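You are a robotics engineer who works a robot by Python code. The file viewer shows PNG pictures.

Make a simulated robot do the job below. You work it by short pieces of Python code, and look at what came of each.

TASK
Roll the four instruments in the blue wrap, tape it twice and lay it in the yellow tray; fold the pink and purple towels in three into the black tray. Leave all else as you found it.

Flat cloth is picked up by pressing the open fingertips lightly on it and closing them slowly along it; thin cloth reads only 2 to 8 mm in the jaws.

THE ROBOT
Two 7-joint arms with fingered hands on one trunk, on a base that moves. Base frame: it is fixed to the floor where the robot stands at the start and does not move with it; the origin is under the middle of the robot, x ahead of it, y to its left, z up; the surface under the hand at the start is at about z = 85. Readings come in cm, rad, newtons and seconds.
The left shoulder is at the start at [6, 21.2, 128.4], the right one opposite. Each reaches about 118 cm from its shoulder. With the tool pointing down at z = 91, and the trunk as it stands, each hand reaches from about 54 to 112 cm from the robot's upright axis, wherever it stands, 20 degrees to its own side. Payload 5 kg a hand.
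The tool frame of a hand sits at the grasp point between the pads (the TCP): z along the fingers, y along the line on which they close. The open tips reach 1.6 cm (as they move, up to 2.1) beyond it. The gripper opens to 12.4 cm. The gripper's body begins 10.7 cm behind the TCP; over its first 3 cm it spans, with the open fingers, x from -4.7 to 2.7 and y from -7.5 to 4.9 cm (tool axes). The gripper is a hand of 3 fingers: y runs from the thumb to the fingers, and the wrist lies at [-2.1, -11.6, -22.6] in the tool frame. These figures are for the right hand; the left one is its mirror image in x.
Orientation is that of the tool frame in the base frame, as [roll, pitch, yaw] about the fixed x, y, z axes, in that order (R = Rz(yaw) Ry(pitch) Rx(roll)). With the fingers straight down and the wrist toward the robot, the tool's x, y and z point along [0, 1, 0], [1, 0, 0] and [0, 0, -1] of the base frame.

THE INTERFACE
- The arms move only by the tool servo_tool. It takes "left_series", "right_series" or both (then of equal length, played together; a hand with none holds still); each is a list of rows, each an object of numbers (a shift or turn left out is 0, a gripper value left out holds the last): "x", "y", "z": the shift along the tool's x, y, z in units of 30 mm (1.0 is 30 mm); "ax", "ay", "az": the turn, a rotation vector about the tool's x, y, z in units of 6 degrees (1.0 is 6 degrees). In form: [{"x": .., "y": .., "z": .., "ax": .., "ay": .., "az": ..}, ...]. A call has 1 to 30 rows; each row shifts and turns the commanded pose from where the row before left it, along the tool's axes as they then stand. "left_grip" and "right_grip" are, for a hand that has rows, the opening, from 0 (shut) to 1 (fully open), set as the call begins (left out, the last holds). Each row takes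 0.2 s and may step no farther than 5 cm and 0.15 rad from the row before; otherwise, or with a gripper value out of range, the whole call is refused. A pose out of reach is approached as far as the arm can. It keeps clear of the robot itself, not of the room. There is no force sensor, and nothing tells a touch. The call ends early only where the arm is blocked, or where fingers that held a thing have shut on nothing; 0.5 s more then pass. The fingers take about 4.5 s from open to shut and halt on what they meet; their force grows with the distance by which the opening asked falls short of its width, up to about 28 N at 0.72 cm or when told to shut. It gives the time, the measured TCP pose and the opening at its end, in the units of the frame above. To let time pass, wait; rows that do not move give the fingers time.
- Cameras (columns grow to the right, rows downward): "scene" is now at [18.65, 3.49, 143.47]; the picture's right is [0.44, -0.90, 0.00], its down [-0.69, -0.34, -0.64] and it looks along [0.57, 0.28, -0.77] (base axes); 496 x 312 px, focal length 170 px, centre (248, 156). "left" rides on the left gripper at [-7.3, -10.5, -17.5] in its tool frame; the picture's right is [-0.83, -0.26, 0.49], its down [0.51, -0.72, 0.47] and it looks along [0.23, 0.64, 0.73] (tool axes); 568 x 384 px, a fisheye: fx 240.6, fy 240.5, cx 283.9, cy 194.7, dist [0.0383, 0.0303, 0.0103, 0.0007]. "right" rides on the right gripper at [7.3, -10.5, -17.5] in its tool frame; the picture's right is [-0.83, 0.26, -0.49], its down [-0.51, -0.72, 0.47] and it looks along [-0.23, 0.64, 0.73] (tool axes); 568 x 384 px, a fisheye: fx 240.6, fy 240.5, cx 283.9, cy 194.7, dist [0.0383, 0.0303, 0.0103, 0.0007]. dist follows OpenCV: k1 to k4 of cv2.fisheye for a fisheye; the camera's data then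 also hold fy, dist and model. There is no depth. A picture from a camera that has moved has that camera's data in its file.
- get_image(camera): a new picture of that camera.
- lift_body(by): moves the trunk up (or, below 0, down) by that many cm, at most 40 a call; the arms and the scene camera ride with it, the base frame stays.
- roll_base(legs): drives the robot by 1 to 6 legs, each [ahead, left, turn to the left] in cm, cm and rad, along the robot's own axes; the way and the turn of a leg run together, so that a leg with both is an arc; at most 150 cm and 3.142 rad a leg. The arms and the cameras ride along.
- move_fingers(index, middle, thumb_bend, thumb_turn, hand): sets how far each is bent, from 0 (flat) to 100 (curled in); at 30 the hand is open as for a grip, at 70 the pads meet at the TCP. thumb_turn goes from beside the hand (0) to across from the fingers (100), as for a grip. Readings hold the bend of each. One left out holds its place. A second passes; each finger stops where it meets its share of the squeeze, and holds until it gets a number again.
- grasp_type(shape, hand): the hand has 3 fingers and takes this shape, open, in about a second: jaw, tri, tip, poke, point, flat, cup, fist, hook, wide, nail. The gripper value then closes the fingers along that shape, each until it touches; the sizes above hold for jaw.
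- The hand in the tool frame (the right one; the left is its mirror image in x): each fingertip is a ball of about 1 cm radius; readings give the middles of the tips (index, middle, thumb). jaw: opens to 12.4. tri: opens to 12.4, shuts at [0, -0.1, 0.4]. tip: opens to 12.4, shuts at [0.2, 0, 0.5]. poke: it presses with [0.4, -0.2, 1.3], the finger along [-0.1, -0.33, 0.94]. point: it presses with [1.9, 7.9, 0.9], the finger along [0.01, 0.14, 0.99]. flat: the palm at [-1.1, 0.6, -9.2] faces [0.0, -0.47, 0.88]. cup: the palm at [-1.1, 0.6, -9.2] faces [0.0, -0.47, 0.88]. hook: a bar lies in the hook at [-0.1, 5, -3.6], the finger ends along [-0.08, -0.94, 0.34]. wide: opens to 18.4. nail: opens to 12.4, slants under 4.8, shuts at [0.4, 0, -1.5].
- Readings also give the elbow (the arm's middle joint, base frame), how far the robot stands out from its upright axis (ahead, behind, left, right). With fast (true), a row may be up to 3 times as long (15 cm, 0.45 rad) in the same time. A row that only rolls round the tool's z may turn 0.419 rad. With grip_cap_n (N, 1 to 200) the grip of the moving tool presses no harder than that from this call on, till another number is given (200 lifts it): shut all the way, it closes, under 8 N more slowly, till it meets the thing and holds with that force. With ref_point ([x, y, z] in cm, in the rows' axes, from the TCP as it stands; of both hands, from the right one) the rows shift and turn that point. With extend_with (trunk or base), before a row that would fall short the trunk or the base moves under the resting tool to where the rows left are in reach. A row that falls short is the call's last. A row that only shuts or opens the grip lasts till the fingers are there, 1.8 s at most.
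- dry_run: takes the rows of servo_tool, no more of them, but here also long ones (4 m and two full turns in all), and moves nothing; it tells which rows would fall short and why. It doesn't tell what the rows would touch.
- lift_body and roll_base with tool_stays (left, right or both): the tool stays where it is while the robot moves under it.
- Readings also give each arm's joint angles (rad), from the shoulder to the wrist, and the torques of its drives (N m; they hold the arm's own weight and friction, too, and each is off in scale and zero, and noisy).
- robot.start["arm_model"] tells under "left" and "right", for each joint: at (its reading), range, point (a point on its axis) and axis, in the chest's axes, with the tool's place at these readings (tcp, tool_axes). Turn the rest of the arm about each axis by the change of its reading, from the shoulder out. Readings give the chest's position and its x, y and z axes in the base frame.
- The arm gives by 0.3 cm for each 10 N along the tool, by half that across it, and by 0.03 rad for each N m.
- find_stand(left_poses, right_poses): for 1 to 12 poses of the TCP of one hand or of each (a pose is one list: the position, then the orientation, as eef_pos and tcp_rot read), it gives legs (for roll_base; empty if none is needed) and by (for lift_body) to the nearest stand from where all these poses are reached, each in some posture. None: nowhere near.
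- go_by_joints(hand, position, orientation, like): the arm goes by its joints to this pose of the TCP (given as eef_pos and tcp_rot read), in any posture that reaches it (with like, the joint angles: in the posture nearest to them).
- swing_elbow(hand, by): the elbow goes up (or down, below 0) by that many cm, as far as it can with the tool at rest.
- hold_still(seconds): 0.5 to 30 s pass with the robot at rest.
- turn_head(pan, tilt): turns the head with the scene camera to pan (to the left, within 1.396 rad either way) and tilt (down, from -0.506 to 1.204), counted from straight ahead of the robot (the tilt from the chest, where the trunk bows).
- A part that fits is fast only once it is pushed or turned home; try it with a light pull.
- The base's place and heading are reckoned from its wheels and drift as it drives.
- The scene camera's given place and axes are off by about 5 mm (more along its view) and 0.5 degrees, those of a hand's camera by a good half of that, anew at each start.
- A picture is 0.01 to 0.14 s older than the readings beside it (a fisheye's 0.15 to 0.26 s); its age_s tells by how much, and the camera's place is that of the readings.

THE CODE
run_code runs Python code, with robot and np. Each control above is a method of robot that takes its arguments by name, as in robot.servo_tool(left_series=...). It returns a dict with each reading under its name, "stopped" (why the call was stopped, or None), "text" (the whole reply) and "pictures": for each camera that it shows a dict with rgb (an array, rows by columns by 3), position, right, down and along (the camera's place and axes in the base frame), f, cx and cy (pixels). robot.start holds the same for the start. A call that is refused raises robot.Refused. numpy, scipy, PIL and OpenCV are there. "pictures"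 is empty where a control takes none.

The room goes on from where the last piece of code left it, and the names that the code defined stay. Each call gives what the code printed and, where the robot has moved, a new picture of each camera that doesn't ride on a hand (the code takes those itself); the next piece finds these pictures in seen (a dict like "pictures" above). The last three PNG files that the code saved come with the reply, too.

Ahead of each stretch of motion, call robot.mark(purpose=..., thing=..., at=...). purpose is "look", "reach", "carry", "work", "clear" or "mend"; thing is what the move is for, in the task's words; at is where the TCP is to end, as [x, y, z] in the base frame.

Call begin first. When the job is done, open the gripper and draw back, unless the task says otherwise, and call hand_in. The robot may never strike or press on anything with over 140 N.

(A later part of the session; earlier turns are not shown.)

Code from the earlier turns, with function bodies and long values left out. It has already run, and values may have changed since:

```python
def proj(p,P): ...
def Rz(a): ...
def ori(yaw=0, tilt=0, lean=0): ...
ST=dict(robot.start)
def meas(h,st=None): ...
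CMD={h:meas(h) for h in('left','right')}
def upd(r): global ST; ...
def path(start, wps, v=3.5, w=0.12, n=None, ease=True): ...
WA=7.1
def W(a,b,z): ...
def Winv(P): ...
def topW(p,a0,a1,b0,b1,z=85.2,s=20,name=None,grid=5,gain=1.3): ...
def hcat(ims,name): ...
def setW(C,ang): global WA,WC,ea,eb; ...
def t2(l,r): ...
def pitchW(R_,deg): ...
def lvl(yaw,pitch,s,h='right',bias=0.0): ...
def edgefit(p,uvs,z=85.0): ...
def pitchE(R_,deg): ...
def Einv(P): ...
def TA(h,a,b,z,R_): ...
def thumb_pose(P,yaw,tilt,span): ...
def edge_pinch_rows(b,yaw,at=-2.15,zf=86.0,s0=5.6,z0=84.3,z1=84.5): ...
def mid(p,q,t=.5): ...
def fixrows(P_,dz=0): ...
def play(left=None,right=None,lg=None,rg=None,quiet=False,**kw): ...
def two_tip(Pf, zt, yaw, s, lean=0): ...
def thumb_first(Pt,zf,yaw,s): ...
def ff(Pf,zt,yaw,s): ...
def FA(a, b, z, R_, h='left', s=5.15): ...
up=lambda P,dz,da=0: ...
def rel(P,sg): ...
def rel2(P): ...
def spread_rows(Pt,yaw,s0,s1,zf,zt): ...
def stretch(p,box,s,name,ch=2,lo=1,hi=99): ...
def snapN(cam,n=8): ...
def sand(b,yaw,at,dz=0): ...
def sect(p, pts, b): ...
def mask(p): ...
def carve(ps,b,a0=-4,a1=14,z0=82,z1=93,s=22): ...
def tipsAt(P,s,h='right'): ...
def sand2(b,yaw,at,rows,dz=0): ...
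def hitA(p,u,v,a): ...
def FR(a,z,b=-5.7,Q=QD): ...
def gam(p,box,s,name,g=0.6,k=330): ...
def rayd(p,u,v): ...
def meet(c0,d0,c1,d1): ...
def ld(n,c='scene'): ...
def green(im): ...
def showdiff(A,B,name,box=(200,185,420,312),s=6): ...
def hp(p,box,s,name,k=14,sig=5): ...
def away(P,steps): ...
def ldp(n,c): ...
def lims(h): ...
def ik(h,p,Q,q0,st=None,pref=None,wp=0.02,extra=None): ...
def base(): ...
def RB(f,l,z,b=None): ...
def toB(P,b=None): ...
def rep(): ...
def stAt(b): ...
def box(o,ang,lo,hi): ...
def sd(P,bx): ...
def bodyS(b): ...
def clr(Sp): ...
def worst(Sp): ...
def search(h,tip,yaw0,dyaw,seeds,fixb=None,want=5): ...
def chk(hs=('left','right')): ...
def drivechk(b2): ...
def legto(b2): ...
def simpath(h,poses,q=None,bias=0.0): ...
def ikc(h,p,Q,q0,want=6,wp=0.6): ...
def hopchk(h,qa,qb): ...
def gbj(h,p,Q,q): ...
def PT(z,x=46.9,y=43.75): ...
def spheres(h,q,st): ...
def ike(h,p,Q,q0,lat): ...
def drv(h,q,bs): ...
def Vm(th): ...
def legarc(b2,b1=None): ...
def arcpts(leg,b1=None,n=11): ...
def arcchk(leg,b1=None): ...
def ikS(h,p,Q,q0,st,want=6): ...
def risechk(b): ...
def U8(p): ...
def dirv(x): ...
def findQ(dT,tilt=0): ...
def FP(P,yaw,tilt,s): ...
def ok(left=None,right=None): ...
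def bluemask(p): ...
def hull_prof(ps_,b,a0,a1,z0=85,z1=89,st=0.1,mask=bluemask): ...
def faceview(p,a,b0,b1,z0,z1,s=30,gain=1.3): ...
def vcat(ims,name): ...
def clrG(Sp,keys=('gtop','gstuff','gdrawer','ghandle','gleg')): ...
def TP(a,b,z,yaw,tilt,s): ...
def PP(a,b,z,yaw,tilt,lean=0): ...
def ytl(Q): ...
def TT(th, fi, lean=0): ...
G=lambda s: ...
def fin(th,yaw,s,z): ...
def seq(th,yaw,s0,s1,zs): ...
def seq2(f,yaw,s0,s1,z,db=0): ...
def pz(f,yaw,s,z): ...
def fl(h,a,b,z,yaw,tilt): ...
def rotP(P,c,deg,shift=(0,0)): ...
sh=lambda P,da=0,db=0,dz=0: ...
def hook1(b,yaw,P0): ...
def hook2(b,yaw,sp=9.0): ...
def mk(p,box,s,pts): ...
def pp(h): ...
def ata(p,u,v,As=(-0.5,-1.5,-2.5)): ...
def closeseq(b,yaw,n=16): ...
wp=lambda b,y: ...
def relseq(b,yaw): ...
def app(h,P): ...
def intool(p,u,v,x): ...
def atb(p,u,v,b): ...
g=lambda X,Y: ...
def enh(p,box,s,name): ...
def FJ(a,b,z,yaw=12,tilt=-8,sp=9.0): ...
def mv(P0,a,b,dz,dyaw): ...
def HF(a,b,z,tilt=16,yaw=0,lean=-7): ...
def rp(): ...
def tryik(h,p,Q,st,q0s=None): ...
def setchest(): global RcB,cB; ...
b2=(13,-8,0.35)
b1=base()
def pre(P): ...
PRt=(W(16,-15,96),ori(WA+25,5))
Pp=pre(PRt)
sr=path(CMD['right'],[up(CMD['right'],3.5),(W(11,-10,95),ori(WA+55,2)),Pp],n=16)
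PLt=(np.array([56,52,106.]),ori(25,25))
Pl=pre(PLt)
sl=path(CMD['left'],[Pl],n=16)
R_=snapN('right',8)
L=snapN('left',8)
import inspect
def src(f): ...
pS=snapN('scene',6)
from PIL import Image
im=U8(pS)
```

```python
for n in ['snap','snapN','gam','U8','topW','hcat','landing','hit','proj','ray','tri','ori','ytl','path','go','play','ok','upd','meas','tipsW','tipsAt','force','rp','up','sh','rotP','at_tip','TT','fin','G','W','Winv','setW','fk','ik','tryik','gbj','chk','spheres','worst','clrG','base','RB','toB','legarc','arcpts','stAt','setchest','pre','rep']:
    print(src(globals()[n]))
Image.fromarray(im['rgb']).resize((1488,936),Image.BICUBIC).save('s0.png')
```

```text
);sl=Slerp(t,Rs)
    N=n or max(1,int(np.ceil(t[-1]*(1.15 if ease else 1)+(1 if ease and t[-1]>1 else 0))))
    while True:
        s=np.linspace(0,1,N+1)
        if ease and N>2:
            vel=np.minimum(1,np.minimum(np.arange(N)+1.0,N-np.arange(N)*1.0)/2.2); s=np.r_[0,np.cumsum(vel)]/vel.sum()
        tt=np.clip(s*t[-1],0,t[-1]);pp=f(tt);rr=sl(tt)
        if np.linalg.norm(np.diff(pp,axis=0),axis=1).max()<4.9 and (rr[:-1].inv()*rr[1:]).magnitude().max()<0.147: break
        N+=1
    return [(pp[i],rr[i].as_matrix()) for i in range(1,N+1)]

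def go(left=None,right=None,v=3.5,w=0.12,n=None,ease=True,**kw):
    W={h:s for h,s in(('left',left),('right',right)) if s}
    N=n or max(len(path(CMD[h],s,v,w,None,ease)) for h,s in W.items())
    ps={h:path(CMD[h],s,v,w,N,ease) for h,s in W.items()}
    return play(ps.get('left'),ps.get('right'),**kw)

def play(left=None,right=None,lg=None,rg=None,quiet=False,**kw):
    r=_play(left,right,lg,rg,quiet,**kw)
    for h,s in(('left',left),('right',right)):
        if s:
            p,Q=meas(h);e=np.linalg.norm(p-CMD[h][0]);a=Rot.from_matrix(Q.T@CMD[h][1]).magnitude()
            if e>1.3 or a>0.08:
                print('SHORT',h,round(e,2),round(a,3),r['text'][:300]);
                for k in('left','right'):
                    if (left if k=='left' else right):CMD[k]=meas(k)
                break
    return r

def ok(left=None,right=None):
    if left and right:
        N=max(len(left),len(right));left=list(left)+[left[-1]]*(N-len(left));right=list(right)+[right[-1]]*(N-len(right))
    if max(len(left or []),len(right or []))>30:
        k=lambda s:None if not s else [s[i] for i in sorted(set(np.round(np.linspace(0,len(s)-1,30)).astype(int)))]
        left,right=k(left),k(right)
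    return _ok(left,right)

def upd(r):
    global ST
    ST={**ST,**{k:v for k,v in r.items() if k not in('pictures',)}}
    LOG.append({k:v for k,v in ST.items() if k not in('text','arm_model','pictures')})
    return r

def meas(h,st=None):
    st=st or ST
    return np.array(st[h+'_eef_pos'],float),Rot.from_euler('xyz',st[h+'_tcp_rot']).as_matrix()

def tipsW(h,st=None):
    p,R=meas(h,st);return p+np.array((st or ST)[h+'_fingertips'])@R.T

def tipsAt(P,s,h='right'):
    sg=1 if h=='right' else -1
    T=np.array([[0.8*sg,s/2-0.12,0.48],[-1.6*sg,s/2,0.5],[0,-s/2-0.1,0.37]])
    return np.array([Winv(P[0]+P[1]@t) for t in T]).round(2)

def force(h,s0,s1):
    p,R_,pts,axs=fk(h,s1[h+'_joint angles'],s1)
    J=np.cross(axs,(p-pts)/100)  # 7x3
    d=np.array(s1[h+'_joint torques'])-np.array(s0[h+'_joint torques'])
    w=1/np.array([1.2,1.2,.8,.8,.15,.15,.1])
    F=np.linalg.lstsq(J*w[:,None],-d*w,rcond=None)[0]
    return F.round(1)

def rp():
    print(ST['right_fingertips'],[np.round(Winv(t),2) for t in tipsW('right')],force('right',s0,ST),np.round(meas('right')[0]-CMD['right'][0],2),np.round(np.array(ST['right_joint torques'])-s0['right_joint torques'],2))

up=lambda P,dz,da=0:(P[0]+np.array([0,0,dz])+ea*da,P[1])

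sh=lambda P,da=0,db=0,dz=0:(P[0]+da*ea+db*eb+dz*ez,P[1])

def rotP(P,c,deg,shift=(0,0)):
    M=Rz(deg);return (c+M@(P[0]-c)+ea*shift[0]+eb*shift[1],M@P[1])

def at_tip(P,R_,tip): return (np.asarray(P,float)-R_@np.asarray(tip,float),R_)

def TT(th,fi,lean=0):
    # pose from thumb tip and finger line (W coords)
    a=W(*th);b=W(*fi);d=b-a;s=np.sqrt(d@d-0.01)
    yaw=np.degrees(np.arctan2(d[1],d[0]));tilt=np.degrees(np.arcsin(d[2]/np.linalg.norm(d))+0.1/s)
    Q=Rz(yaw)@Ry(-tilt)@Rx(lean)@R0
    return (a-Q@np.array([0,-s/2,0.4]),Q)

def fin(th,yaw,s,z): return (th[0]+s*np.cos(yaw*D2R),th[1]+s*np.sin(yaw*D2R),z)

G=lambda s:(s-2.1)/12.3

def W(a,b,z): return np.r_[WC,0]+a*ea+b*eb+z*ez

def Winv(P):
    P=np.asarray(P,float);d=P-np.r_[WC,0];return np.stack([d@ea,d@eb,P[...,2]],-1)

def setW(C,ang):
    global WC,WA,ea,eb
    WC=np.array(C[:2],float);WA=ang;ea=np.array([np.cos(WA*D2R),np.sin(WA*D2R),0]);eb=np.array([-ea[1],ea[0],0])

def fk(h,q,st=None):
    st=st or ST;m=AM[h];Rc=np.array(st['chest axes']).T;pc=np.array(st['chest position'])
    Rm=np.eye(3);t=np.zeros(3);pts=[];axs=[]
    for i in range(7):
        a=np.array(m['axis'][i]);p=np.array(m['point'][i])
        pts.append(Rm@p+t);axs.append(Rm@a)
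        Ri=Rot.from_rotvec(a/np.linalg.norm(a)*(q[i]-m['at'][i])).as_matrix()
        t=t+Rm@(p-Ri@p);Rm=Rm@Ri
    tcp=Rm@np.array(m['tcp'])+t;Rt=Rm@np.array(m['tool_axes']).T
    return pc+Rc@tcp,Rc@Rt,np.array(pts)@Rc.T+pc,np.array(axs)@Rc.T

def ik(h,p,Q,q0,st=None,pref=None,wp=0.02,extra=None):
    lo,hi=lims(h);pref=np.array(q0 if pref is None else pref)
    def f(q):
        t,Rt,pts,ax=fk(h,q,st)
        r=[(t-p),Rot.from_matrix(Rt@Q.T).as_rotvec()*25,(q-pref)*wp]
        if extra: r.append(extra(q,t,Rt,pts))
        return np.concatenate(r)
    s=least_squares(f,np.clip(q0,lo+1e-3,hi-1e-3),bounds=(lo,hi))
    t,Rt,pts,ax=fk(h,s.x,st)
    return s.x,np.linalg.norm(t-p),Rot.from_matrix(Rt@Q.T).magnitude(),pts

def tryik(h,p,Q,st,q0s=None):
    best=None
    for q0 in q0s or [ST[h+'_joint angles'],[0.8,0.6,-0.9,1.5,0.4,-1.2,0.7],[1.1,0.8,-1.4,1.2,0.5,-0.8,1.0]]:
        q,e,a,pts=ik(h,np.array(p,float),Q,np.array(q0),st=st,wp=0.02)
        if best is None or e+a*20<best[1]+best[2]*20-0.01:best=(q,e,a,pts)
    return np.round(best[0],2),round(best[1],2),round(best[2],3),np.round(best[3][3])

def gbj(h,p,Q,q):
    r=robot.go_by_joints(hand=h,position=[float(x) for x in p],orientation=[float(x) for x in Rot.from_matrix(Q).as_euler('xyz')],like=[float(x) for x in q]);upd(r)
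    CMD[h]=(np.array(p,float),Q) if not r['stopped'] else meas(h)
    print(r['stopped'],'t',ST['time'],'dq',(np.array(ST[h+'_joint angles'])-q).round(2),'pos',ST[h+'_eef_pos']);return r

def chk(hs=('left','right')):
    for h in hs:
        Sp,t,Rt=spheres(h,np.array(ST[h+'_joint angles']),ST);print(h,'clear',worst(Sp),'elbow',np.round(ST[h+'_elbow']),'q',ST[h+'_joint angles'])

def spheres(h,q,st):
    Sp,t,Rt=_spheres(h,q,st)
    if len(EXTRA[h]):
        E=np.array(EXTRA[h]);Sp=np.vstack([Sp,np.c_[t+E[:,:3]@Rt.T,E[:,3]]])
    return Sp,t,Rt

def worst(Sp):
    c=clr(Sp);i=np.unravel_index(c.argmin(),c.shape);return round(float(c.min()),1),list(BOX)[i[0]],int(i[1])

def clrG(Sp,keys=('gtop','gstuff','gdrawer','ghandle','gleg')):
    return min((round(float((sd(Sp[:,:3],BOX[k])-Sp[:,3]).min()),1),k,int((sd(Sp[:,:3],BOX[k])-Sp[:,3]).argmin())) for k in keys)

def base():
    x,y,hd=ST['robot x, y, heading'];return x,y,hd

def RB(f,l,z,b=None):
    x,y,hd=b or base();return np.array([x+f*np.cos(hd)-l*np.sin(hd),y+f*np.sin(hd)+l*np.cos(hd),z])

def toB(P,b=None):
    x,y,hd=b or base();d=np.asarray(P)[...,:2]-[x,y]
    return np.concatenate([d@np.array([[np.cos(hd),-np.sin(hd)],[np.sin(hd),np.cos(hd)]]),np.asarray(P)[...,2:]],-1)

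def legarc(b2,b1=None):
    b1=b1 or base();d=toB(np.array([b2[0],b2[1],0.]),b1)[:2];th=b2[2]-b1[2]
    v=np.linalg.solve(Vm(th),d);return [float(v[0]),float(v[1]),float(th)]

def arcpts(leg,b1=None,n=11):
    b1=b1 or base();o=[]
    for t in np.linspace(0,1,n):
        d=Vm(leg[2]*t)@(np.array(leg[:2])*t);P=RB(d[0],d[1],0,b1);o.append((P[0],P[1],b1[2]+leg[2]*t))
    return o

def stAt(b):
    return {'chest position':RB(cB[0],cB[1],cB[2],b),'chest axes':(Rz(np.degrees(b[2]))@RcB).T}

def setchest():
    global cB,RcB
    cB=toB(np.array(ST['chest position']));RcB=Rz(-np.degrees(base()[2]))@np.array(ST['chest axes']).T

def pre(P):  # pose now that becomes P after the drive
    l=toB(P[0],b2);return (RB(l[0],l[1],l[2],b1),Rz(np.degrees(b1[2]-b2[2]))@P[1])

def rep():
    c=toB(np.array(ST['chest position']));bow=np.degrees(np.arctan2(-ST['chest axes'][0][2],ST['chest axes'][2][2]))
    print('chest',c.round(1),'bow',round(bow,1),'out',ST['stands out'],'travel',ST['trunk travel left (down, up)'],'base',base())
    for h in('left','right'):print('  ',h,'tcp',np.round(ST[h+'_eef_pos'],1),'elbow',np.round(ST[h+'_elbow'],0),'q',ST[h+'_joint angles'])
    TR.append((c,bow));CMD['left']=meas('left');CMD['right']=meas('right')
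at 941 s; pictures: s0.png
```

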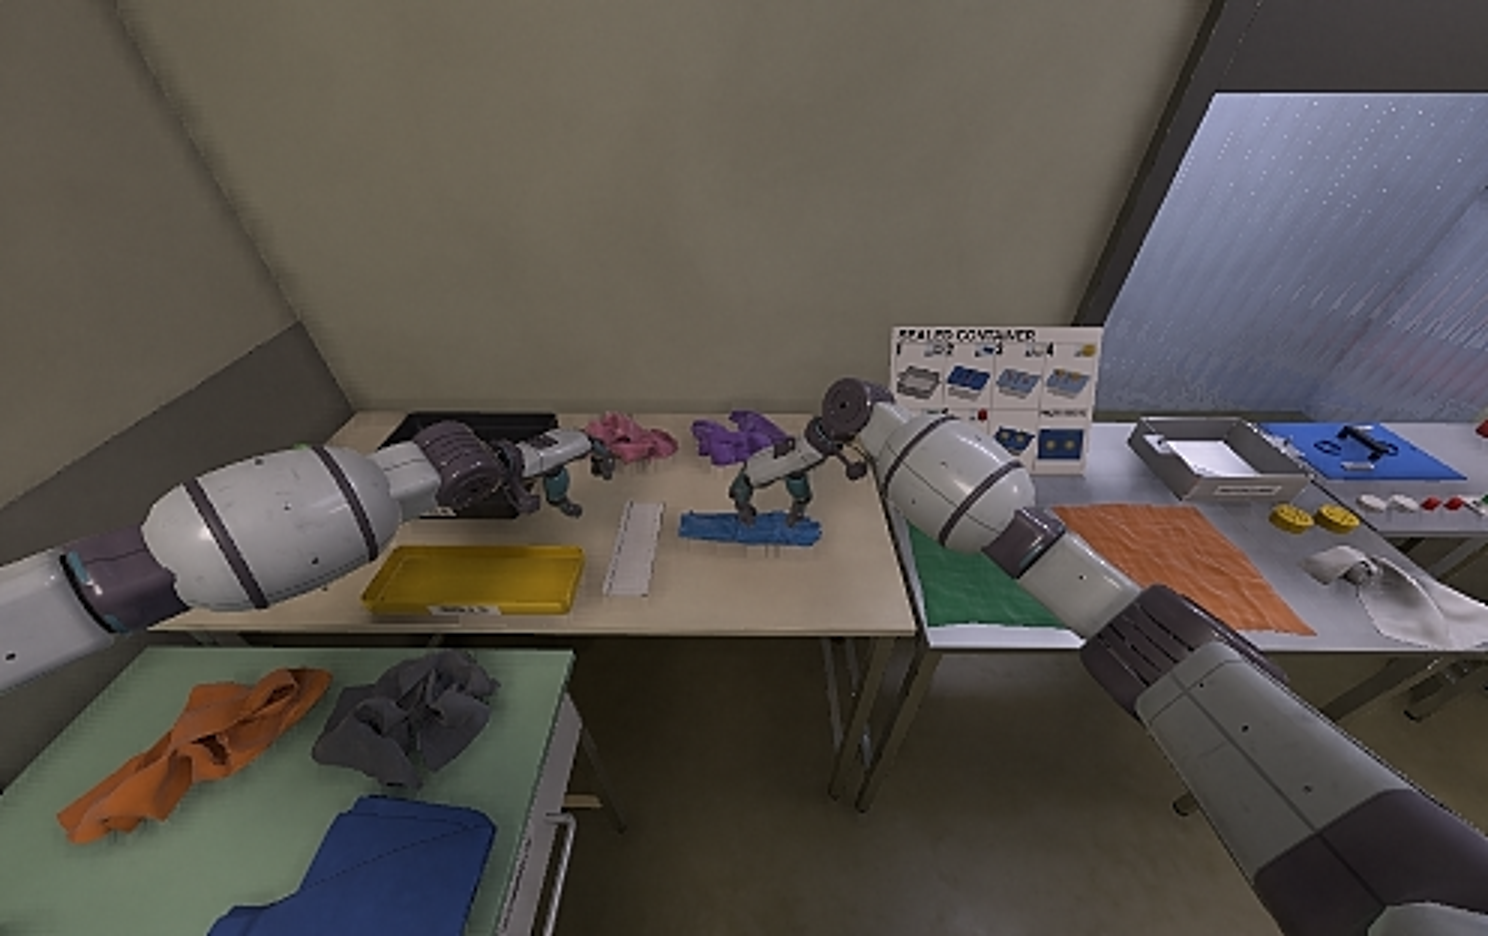

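```python
print(b1,b2,base(),legarc(b2))
print(Winv(Pp[0]),ytl(Pp[1]),Winv(Pl[0]),ytl(Pl[1]))
print(ytl(CMD['right'][1]),ytl(CMD['left'][1]))
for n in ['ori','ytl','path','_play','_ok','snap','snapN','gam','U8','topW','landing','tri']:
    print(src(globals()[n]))
```

```text
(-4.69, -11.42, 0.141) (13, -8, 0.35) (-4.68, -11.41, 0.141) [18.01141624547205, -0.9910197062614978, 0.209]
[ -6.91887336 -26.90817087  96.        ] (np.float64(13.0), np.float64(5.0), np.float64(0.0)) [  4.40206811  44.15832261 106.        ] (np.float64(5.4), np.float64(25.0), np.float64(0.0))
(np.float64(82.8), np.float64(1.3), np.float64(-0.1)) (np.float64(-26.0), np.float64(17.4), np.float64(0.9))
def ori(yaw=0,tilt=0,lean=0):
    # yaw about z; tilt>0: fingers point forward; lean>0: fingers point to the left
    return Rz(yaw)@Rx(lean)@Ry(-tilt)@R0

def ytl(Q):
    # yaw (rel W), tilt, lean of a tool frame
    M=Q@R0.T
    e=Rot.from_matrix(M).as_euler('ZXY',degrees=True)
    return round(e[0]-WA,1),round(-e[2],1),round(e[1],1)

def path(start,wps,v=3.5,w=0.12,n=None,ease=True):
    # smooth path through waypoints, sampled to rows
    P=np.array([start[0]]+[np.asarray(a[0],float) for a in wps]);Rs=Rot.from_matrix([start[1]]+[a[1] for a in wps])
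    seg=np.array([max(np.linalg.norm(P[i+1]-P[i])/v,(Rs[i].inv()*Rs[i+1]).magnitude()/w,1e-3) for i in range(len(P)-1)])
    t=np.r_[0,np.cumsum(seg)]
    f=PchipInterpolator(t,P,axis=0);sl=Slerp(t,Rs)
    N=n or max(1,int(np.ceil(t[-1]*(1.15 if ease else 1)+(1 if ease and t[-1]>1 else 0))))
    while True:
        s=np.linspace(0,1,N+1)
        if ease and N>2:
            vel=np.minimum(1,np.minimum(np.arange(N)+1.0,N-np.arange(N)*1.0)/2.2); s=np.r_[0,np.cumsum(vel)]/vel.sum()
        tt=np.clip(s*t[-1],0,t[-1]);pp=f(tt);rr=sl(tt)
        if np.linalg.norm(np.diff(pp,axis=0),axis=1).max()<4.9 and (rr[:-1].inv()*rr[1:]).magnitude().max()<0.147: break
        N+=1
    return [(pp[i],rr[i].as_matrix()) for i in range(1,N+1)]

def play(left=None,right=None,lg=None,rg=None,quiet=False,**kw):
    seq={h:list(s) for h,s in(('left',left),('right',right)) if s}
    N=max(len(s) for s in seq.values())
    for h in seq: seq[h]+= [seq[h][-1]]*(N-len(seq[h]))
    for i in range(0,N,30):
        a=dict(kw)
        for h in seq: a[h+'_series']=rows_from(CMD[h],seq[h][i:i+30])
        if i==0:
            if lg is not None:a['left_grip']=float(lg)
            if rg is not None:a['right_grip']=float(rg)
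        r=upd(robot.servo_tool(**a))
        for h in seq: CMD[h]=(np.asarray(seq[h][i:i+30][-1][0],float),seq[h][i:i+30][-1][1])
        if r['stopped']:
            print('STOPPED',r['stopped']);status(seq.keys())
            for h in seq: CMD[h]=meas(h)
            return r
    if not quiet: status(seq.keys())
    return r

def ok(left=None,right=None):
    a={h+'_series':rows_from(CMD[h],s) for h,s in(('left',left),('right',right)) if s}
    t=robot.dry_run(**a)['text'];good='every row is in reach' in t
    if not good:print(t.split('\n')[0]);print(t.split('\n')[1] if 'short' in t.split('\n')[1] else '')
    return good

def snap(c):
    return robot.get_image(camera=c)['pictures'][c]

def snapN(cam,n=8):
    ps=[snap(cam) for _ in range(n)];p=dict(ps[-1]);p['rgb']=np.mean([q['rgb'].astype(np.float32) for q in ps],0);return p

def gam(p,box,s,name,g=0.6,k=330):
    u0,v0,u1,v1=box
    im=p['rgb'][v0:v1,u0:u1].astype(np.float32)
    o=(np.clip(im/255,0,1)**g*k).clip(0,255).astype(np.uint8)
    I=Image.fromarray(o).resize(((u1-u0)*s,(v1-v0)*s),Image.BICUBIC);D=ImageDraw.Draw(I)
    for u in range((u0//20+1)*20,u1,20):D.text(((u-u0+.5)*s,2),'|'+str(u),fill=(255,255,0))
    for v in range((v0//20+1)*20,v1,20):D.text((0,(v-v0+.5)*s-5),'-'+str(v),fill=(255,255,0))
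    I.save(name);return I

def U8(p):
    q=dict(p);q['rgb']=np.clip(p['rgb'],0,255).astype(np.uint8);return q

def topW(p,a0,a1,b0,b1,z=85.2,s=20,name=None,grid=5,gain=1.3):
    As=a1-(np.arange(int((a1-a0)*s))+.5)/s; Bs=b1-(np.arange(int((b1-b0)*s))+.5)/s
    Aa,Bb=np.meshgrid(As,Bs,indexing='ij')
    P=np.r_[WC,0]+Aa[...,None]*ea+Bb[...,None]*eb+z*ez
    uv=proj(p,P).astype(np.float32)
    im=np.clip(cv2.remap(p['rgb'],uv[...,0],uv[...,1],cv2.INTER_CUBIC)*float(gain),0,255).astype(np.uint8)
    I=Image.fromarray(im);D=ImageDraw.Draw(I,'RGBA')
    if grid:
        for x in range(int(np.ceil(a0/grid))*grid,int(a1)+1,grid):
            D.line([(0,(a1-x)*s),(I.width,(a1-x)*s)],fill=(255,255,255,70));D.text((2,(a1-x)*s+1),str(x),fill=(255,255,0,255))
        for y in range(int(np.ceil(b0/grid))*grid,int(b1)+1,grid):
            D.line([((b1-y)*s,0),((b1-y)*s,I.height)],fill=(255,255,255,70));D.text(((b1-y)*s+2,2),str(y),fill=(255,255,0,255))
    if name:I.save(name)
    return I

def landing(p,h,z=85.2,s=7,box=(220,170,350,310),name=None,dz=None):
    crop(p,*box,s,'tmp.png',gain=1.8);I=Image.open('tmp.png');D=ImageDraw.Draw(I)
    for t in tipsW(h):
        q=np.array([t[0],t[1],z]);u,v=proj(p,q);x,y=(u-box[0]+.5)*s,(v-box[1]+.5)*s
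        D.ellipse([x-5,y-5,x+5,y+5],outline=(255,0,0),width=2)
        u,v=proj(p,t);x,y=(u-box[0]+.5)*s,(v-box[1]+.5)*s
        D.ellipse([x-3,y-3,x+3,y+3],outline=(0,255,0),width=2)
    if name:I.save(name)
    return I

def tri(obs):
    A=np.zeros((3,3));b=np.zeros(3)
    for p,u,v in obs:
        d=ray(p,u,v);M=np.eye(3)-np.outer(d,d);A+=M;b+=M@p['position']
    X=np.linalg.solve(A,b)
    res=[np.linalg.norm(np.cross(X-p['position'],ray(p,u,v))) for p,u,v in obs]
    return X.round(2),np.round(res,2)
at 941 s; pictures: none, as the robot has not moved
```

```python
b1=base()
R0_=CMD['right'];L0_=CMD['left']
pr=path(R0_,[(R0_[0]+np.array([-3,-4,3.0]),ori(WA+72,2)),Pp],v=3.5,w=0.11)
pl=path(L0_,[Pl],n=len(pr))
print(len(pr),len(pl))
# clearance check along the way
def simpath(h,ps,st=None,q0=None,show=True):
    st=st or ST;q=np.array(q0 if q0 is not None else ST[h+'_joint angles']);out=[]
    for P in ps:
        q,e,a,pts=ik(h,P[0],P[1],q,st=st)
        Sp,t,Rt=spheres(h,q,st);out.append((round(e,2),round(a,3),clrG(Sp),np.round(pts[3]).tolist()))
    if show:
        print(h,'max e',max(o[0] for o in out),'max a',max(o[1] for o in out),'min clr',min(o[2] for o in out),'end q',q.round(2),'elbow',out[-1][3])
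    return q,out
simpath('right',pr);simpath('left',pl)
if ok(pl,pr):
    robot.mark(purpose='reach',thing='tape',at=[float(x) for x in Pl[0]])
    play(pl,pr,lg=0.45,rg=0.45)
    chk()
```

```text
14 14
right max e 0.0 max a 0.0 min clr (36.0, 'gtop', 13) end q [ 0.08  1.15 -0.32  2.33  0.58 -1.02  0.71] elbow [8.0, -74.0, 117.0]
left max e 0.0 max a 0.0 min clr (18.2, 'gstuff', 14) end q [ 0.78  1.46 -1.01  2.21  0.17 -0.82  1.42] elbow [-7.0, 58.0, 132.0]
left t 944.9 pos [ 49.62  38.28 106.04] err [-0.2  -0.07  0.04] rot err [ 0.  -0.1 -0.1] w 5.58 tips [[-0.86, 3.77, 0.47], [1.5, 3.73, 0.53], [-0.03, -3.75, 0.34]] 
   q [0.731, 1.461, -0.967, 2.21, 0.173, -0.817, 1.417] tau [18.73, 27.22, 17.85, 2.95, -1.12, 0.2, 0.28] elbow [-7.59, 57.41, 132.4] bend [52.0, 52.0, 52.0, 100.0]
right t 944.9 pos [ 47.77 -33.61  96.04] err [-0.23 -0.02  0.04] rot err [ 0.1 -0.2 -0.2] w 5.45 tips [[0.85, 3.7, 0.49], [-1.48, 3.75, 0.43], [0.0, -3.87, 0.34]] 
   q [0.11, 1.194, -0.372, 2.334, 0.56, -0.995, 0.763] tau [16.07, 19.21, 15.51, 11.52, -1.12, 0.79, 0.43] elbow [8.5, -75.2, 119.1] bend [52.0, 52.0, 52.0, 100.0]
left clear (17.9, 'top', 12) elbow [ -8.  57. 132.] q [0.731, 1.461, -0.967, 2.21, 0.173, -0.817, 1.417]
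right clear (10.4, 'top', 12) elbow [  8. -75. 119.] q [0.11, 1.194, -0.372, 2.334, 0.56, -0.995, 0.763]
at 945 s; pictures: scene
```

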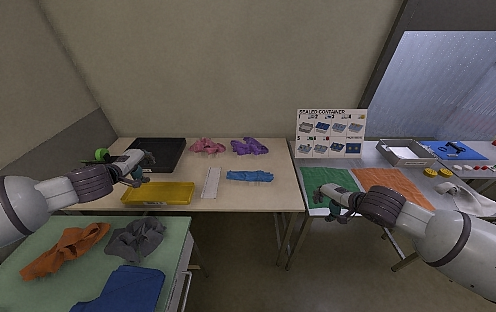

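```python
pBefore=snapN('scene',8)
leg=legarc(b2);print(leg)
robot.mark(purpose='reach',thing='tape',at=[56.,52.,106.])
r=upd(robot.roll_base(legs=[leg]));print(r['stopped'])
setchest();rep();chk()
pAfter=snapN('scene',8)
A=topW(U8(pBefore),-5,62,-30,100,z=85.0,s=8,grid=10)
B=topW(U8(pAfter),-5,62,-30,100,z=85.0,s=8,grid=10)
vcat([A,B],'cmp.png')
Image.fromarray(U8(pAfter)['rgb']).resize((1488,936),Image.BICUBIC).save('s0.png')
```

```text
[18.02356892466737, -0.9837367125207703, 0.209]
None
chest [ -1.8  -0.  138.1] bow 6.7 out [66.0, 26.0, 77.0, 75.0] travel [-56.3, 0.0] base (13.51, -7.7, 0.343)
   left tcp [ 56.6  51.5 106.1] elbow [ -3.  59. 132.] q [0.733, 1.461, -0.967, 2.21, 0.175, -0.819, 1.415]
   right tcp [ 69.  -19.4  96.1] elbow [ 39. -68. 119.] q [0.11, 1.194, -0.372, 2.334, 0.56, -0.997, 0.763]
left clear (18.0, 'top', 12) elbow [ -3.  59. 132.] q [0.733, 1.461, -0.967, 2.21, 0.175, -0.819, 1.415]
right clear (8.0, 'top', 12) elbow [ 39. -68. 119.] q [0.11, 1.194, -0.372, 2.334, 0.56, -0.997, 0.763]
at 947 s; pictures: scene, cmp.png, s0.png
```

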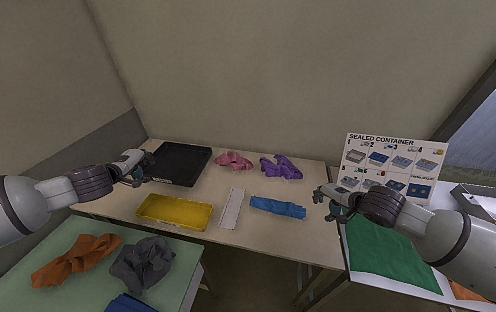

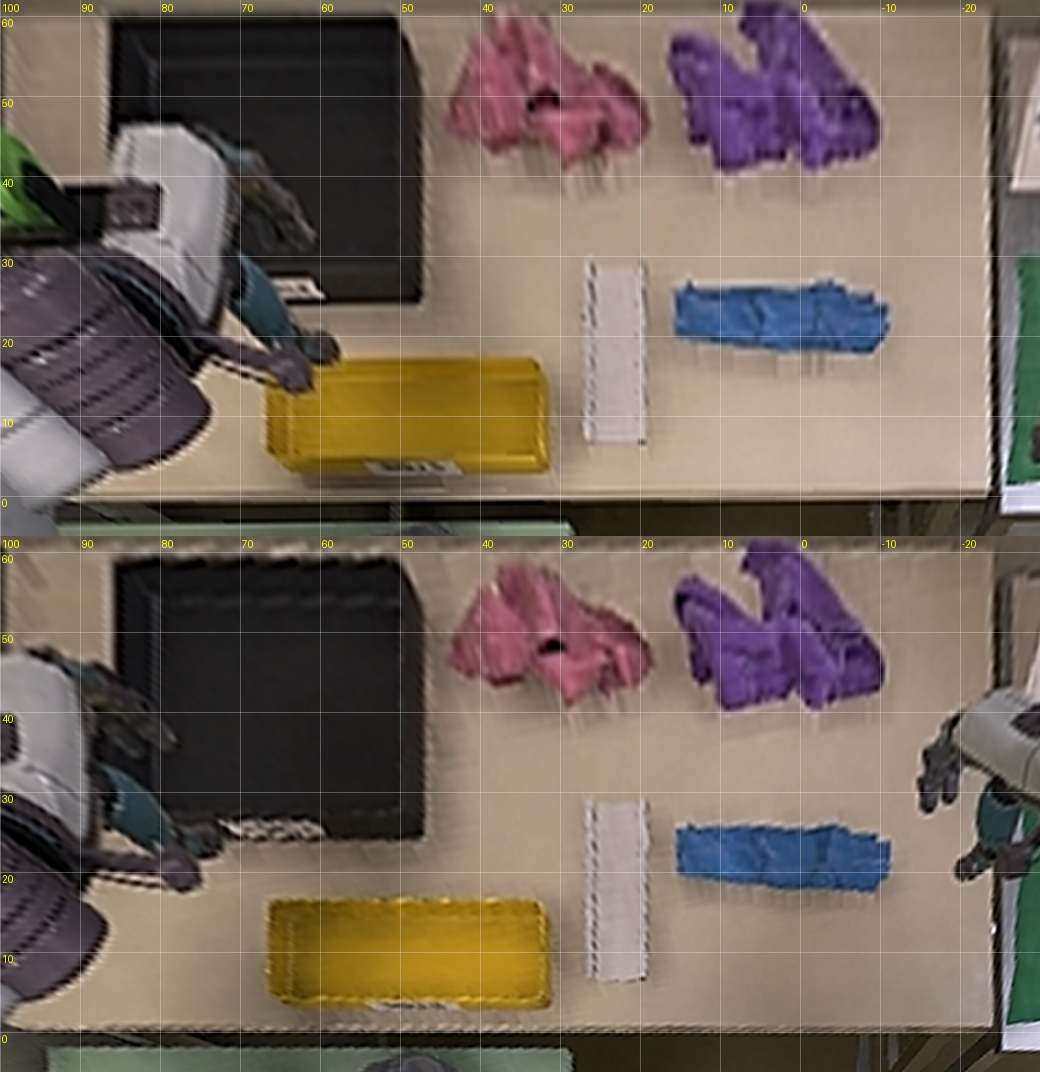

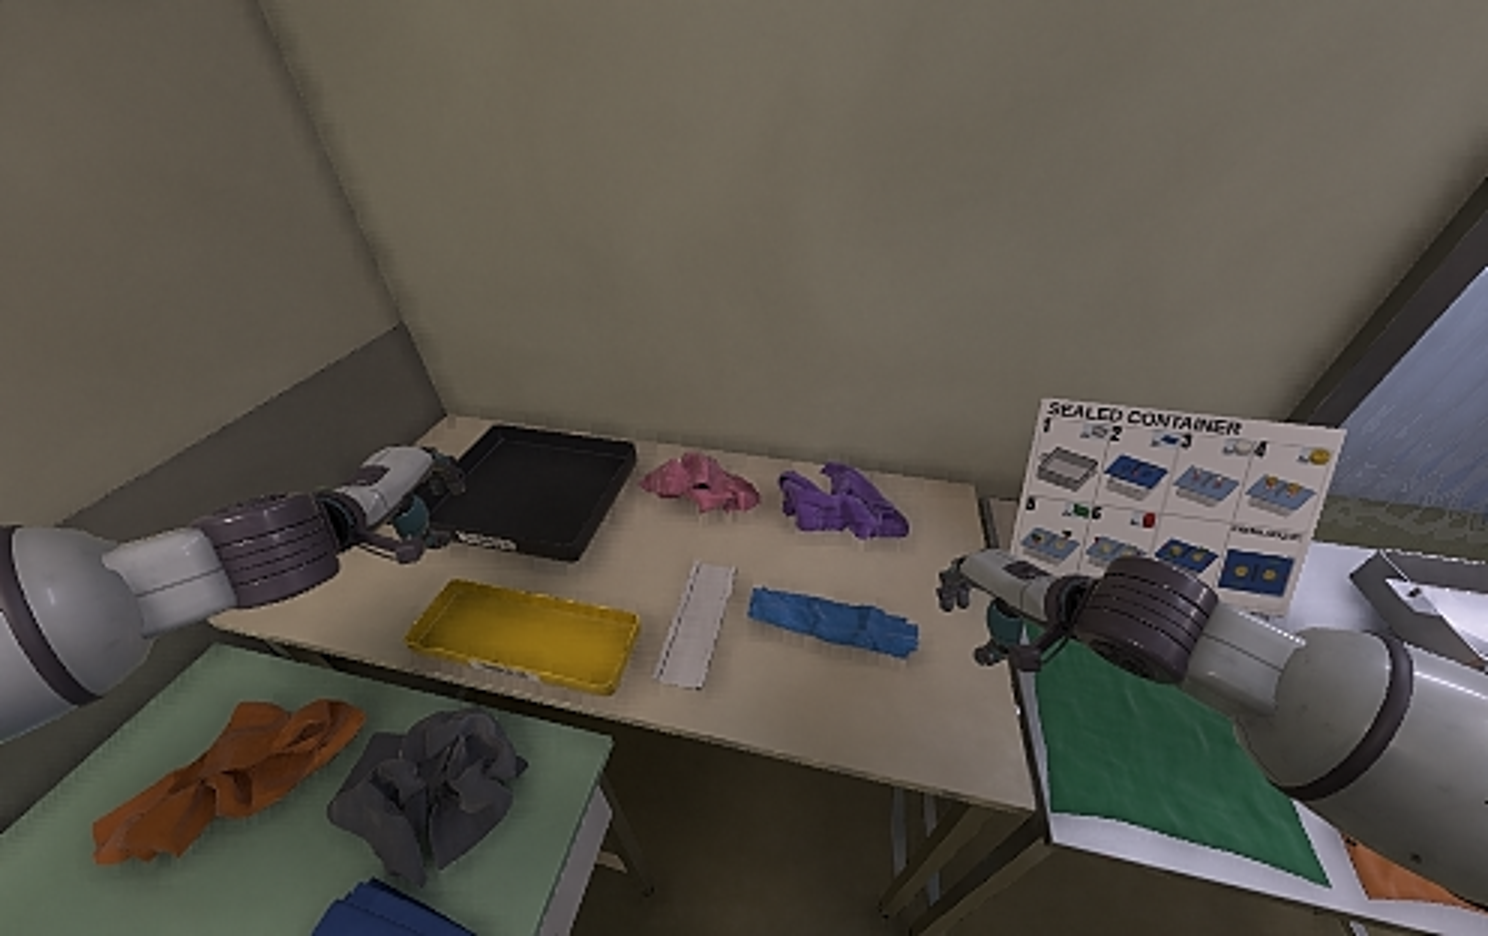

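```python
pL0=snapN('left',8)
gam(pL0,(0,0,568,384),2,'l0.png',g=0.8,k=300)
pR0=snapN('right',8)
gam(pR0,(0,0,568,384),2,'r0.png',g=0.8,k=300)
print(proj(pL0,np.array([57.7,87,98.1])),proj(pL0,np.array([61.8,81.8,94.8])),pL0['position'])
```

```text
[176.9023587  286.32243391] [209.8201633 279.8945859] [ 44.14  37.8  117.48]
at 947 s; pictures: l0.png, r0.png
```

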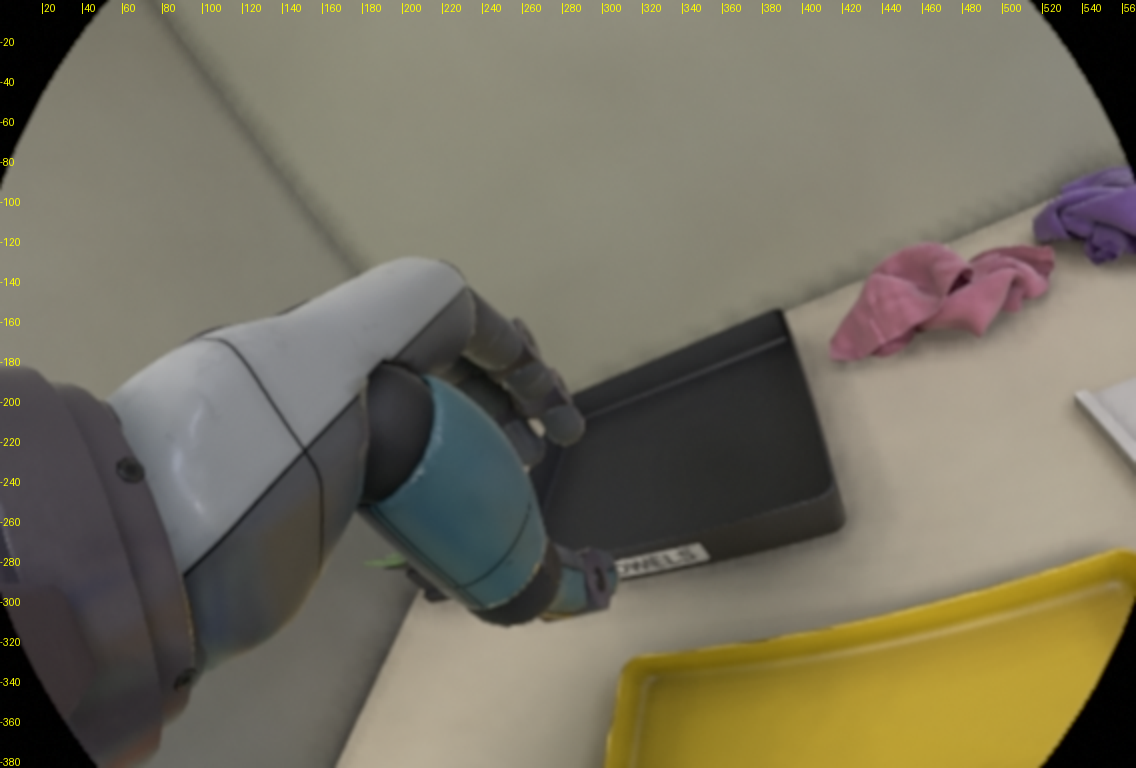

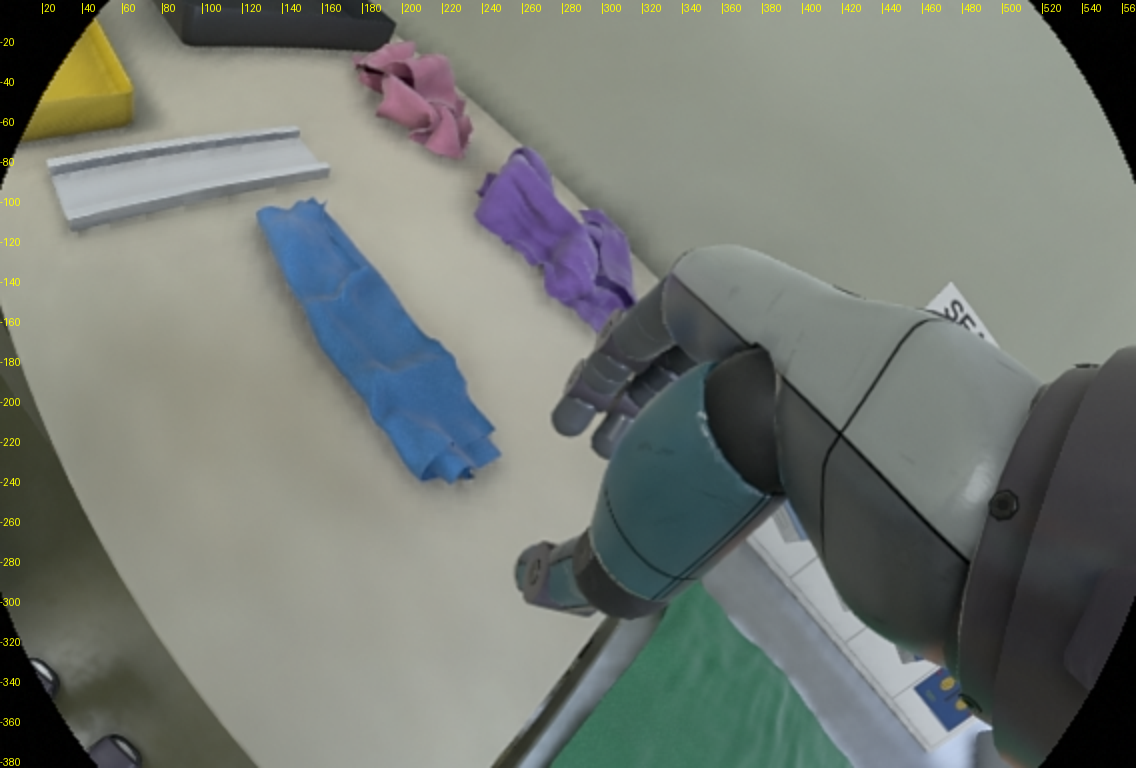

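```python
ps=robot.start['pictures'];print(ps.keys())
c=np.array([64,86,92.])
ims=[]
cands=[(k,v) for k,v in globals().items() if isinstance(v,dict) and 'rgb' in v and 'position' in v]
cands+=[('start_'+k,v) for k,v in ps.items()]
res=[]
for k,p in cands:
    try:
        u,v=proj(p,c);H,Wd=p['rgb'].shape[:2]
        if 5<u<Wd-5 and 5<v<H-5 and (c-np.array(p['position']))@np.array(p['along'])>0:
            rgb=np.asarray(p['rgb'],float)[max(0,int(v)-25):int(v)+25,max(0,int(u)-25):int(u)+25]
            g=((rgb[...,1]>rgb[...,0]*1.25)&(rgb[...,1]>rgb[...,2]*1.6)&(rgb[...,1]>50)).sum()
            res.append((int(g),k,round(u),round(v),round(np.linalg.norm(c-np.array(p['position'])))))
    except Exception as e: pass
res.sort(reverse=True);print(res[:15])
D_=dict(cands)
seenpos=[];ims=[]
for g,k,u,v,d in res:
    p=D_[k]
    if any(np.linalg.norm(np.array(p['position'])-q)<4 for q in seenpos):continue
    seenpos.append(np.array(p['position']))
    w=int(np.clip(3400/d,24,70));H,Wd=p['rgb'].shape[:2]
    box=(max(0,u-w),max(0,v-w),min(Wd,u+w),min(H,v+w))
    I=gam(p,box,8,'t.png',g=0.65,k=320).resize((500,500));ims.append(I);print(k,np.round(p['position']))
    if len(ims)==6:break
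vcat([hcat(ims[:3],'t1.png'),hcat(ims[3:],'t2.png')],'disp.png') if len(ims)>3 else hcat(ims,'disp.png')
```

```text
dict_keys(['scene', 'right', 'left'])
[(417, 'start_left', 183, 303, 51), (189, 'R_', 336, 37, 104), (125, 'p_a', 371, 49, 110), (116, 'Sold', 145, 104, 107), (106, 'pBefore', 93, 162, 128), (81, 'start_scene', 145, 104, 107), (81, 'P0s', 145, 104, 107), (75, 'SLt', 319, 115, 115), (0, 'pS', 93, 162, 128), (0, 'pL0', 213, 280, 58), (0, 'pAfter', 118, 165, 117), (0, 'im', 93, 162, 128), (0, 'S', 93, 162, 128)]
start_left [ 47.  49. 123.]
R_ [ 60. -16. 110.]
p_a [ 51. -23. 104.]
Sold [ 19.   3. 143.]
pBefore [  7. -10. 156.]
SLt [  6.   8. 153.]
Traceback (most recent call last):
  File "code407", line 26, in <module>
    vcat([hcat(ims[:3],'t1.png'),hcat(ims[3:],'t2.png')],'disp.png') if len(ims)>3 else hcat(ims,'disp.png')
    ~~~~^^^^^^^^^^^^^^^^^^^^^^^^^^^^^^^^^^^^^^^^^^^^^^^^^^^^^^^^^^^^
  File "code308", line 10, in vcat
    I=Image.new('RGB',(max(i.width for i in ims),sum(i.height for i in ims)));y=0
                       ~~~^^^^^^^^^^^^^^^^^^^^^^
  File "code308", line 10, in <genexpr>
    I=Image.new('RGB',(max(i.width for i in ims),sum(i.height for i in ims)));y=0
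                           ^^^^^^^
AttributeError: 'NoneType' object has no attribute 'width'
at 947 s; pictures: t.png, t1.png, t2.png
```

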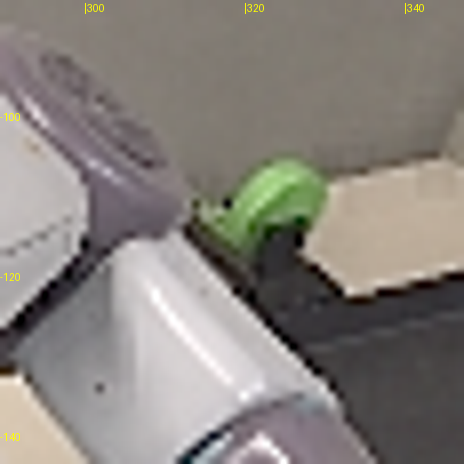

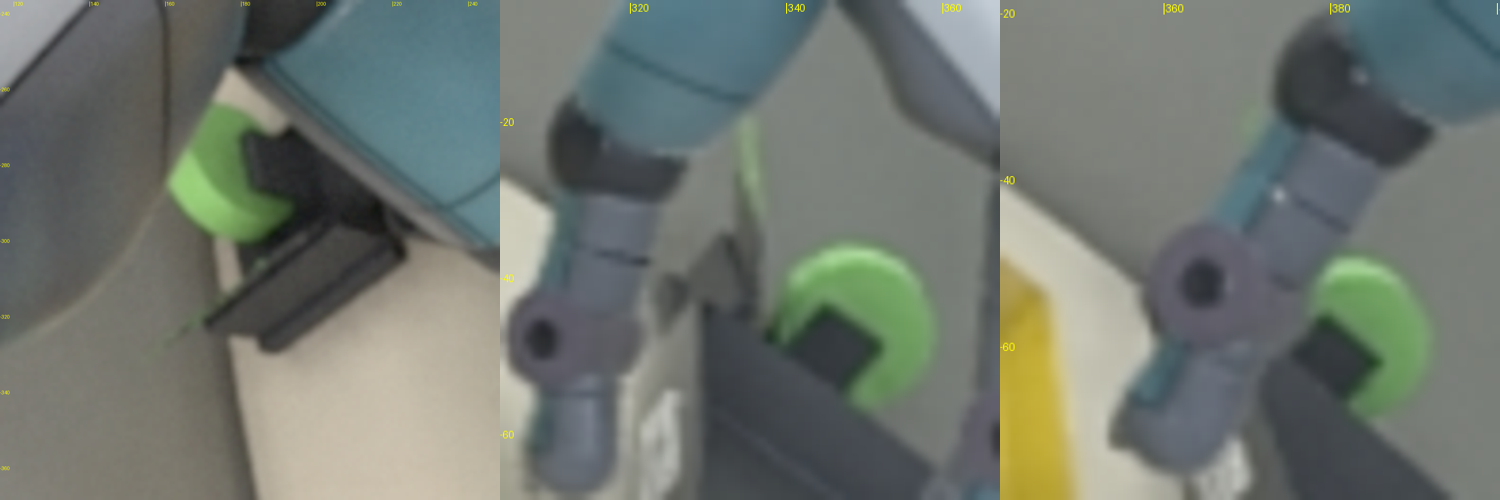

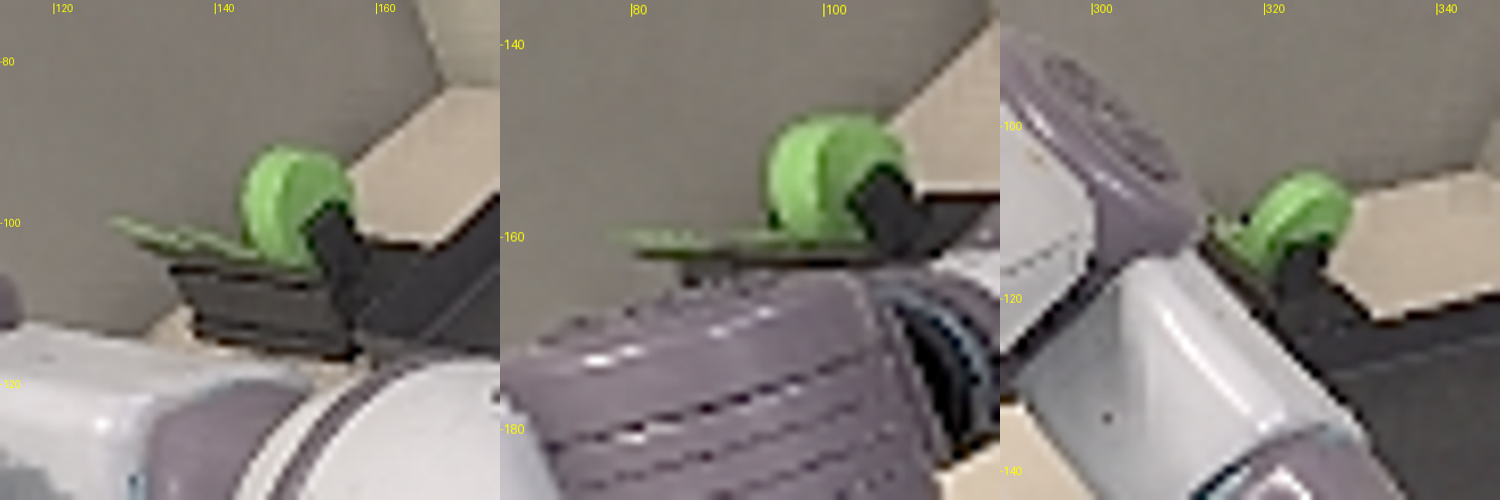

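```python
def camAt(P,h='left'):
    sg=-1 if h=='left' else 1
    p=dict(pL0 if h=='left' else pR0)
    P0=meas(h,STcam)
    M=P[1]@P0[1].T
    q={k:p[k] for k in p if k!='rgb'};q['rgb']=p['rgb']
    q['position']=P[0]+M@(np.array(p['position'])-P0[0])
    for k in('right','down','along'):q[k]=M@np.array(p[k])
    return q
STcam=dict(ST)
T1=np.array([57.7,87,98.1]);T2=np.array([61.8,81.8,94.8]);print(Winv(T1),Winv(T2))
for P in [(W(10,76,108),ori(WA+50,40)),(W(8,82,107),ori(WA+40,40)),(W(9,88,107),ori(WA+25,40)),(W(9,90,107),ori(WA+10,40)),(W(19,88,98),ori(WA,40)),(W(19,88,98),ori(WA,60))]:
    c=camAt(P);print(Winv(P[0]),ytl(P[1]),proj(c,T1).round(),proj(c,T2).round(),proj(c,W(28,90,92)).round(),tryik('left',P[0],P[1],ST))
```

```text
[18.64362375 91.33660435 98.1       ] [22.01987424 85.64003234 94.8       ]
[ 10.  76. 108.] (np.float64(50.0), np.float64(40.0), np.float64(0.0)) [311. 253.] [354. 256.] [363. 245.] (array([ 0.67,  1.48, -0.97,  2.05, -0.15, -1.2 ,  1.84]), np.float64(0.0), 0.0, array([ -4.,  59., 133.]))
[  8.  82. 107.] (np.float64(40.0), np.float64(40.0), np.float64(0.0)) [323. 249.] [372. 248.] [372. 240.] (array([ 0.68,  1.62, -1.08,  1.94, -0.29, -0.84,  2.03]), np.float64(0.0), 0.0, array([ -8.,  58., 138.]))
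[  9.  88. 107.] (np.float64(25.0), np.float64(40.0), np.float64(0.0)) [333. 257.] [384. 250.] [372. 247.] (array([ 0.75,  1.63, -1.15,  1.69, -0.75, -0.4 ,  2.42]), np.float64(0.0), 0.0, array([ -8.,  58., 139.]))
[  9.  90. 107.] (np.float64(10.0), np.float64(40.0), np.float64(0.0)) [328. 261.] [375. 250.] [357. 253.] (array([ 0.76,  1.61, -1.14,  1.48,  1.07,  0.31,  0.52]), np.float64(0.0), 0.0, array([ -8.,  58., 137.]))
[19. 88. 98.] (np.float64(-0.0), np.float64(40.0), np.float64(0.0)) [251. 260.] [322. 244.] [303. 256.] (array([ 0.67,  1.25, -0.87,  1.12,  0.14,  0.43,  1.17]), np.float64(0.0), 0.0, array([  2.,  58., 124.]))
[19. 88. 98.] (np.float64(0.0), np.float64(60.0), np.float64(0.0)) [250. 259.] [326. 256.] [313. 281.] (array([ 0.44,  1.07, -0.49,  0.99,  0.34,  0.71,  0.82]), np.float64(0.0), 0.0, array([  3.,  55., 116.]))
at 947 s; pictures: none, as the robot has not moved
```

```python
P=(W(8,82,107),ori(WA+38,40))
pl=path(CMD['left'],[P],v=3.6)
simpath('left',pl)
if ok(pl,None):
    robot.mark(purpose='reach',thing='tape',at=[float(x) for x in P[0]])
    play(pl,None,lg=0.3)
    chk(('left',))
pL1=snapN('left',8)
gam(pL1,(0,0,568,384),2,'l0.png',g=0.8,k=300)
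gam(pL1,(290,180,450,330),7,'l1.png',g=0.65,k=320)
```

```text
left max e 0.0 max a 0.0 min clr (20.2, 'gstuff', 14) end q [ 0.65  1.63 -1.05  1.93 -0.32 -0.8   2.05] elbow [-8.0, 58.0, 139.0]
left t 949.4 pos [ 48.35  76.36 107.02] err [-0.03  0.02  0.02] rot err [-0.3  0.  -0.2] w 3.59 tips [[-0.85, 2.74, 0.51], [1.44, 2.84, 0.53], [-0.01, -2.97, 0.45]] 
   q [0.607, 1.635, -1.011, 1.93, -0.323, -0.789, 2.061] tau [15.7, 36.41, 18.03, 0.25, -0.87, -1.21, 0.16] elbow [-8.0, 58.0, 138.8] bend [58.0, 58.0, 59.0, 100.0]
left clear (18.0, 'top', 14) elbow [ -8.  58. 139.] q [0.607, 1.635, -1.011, 1.93, -0.323, -0.789, 2.061]
at 949 s; pictures: scene, l0.png, l1.png
```

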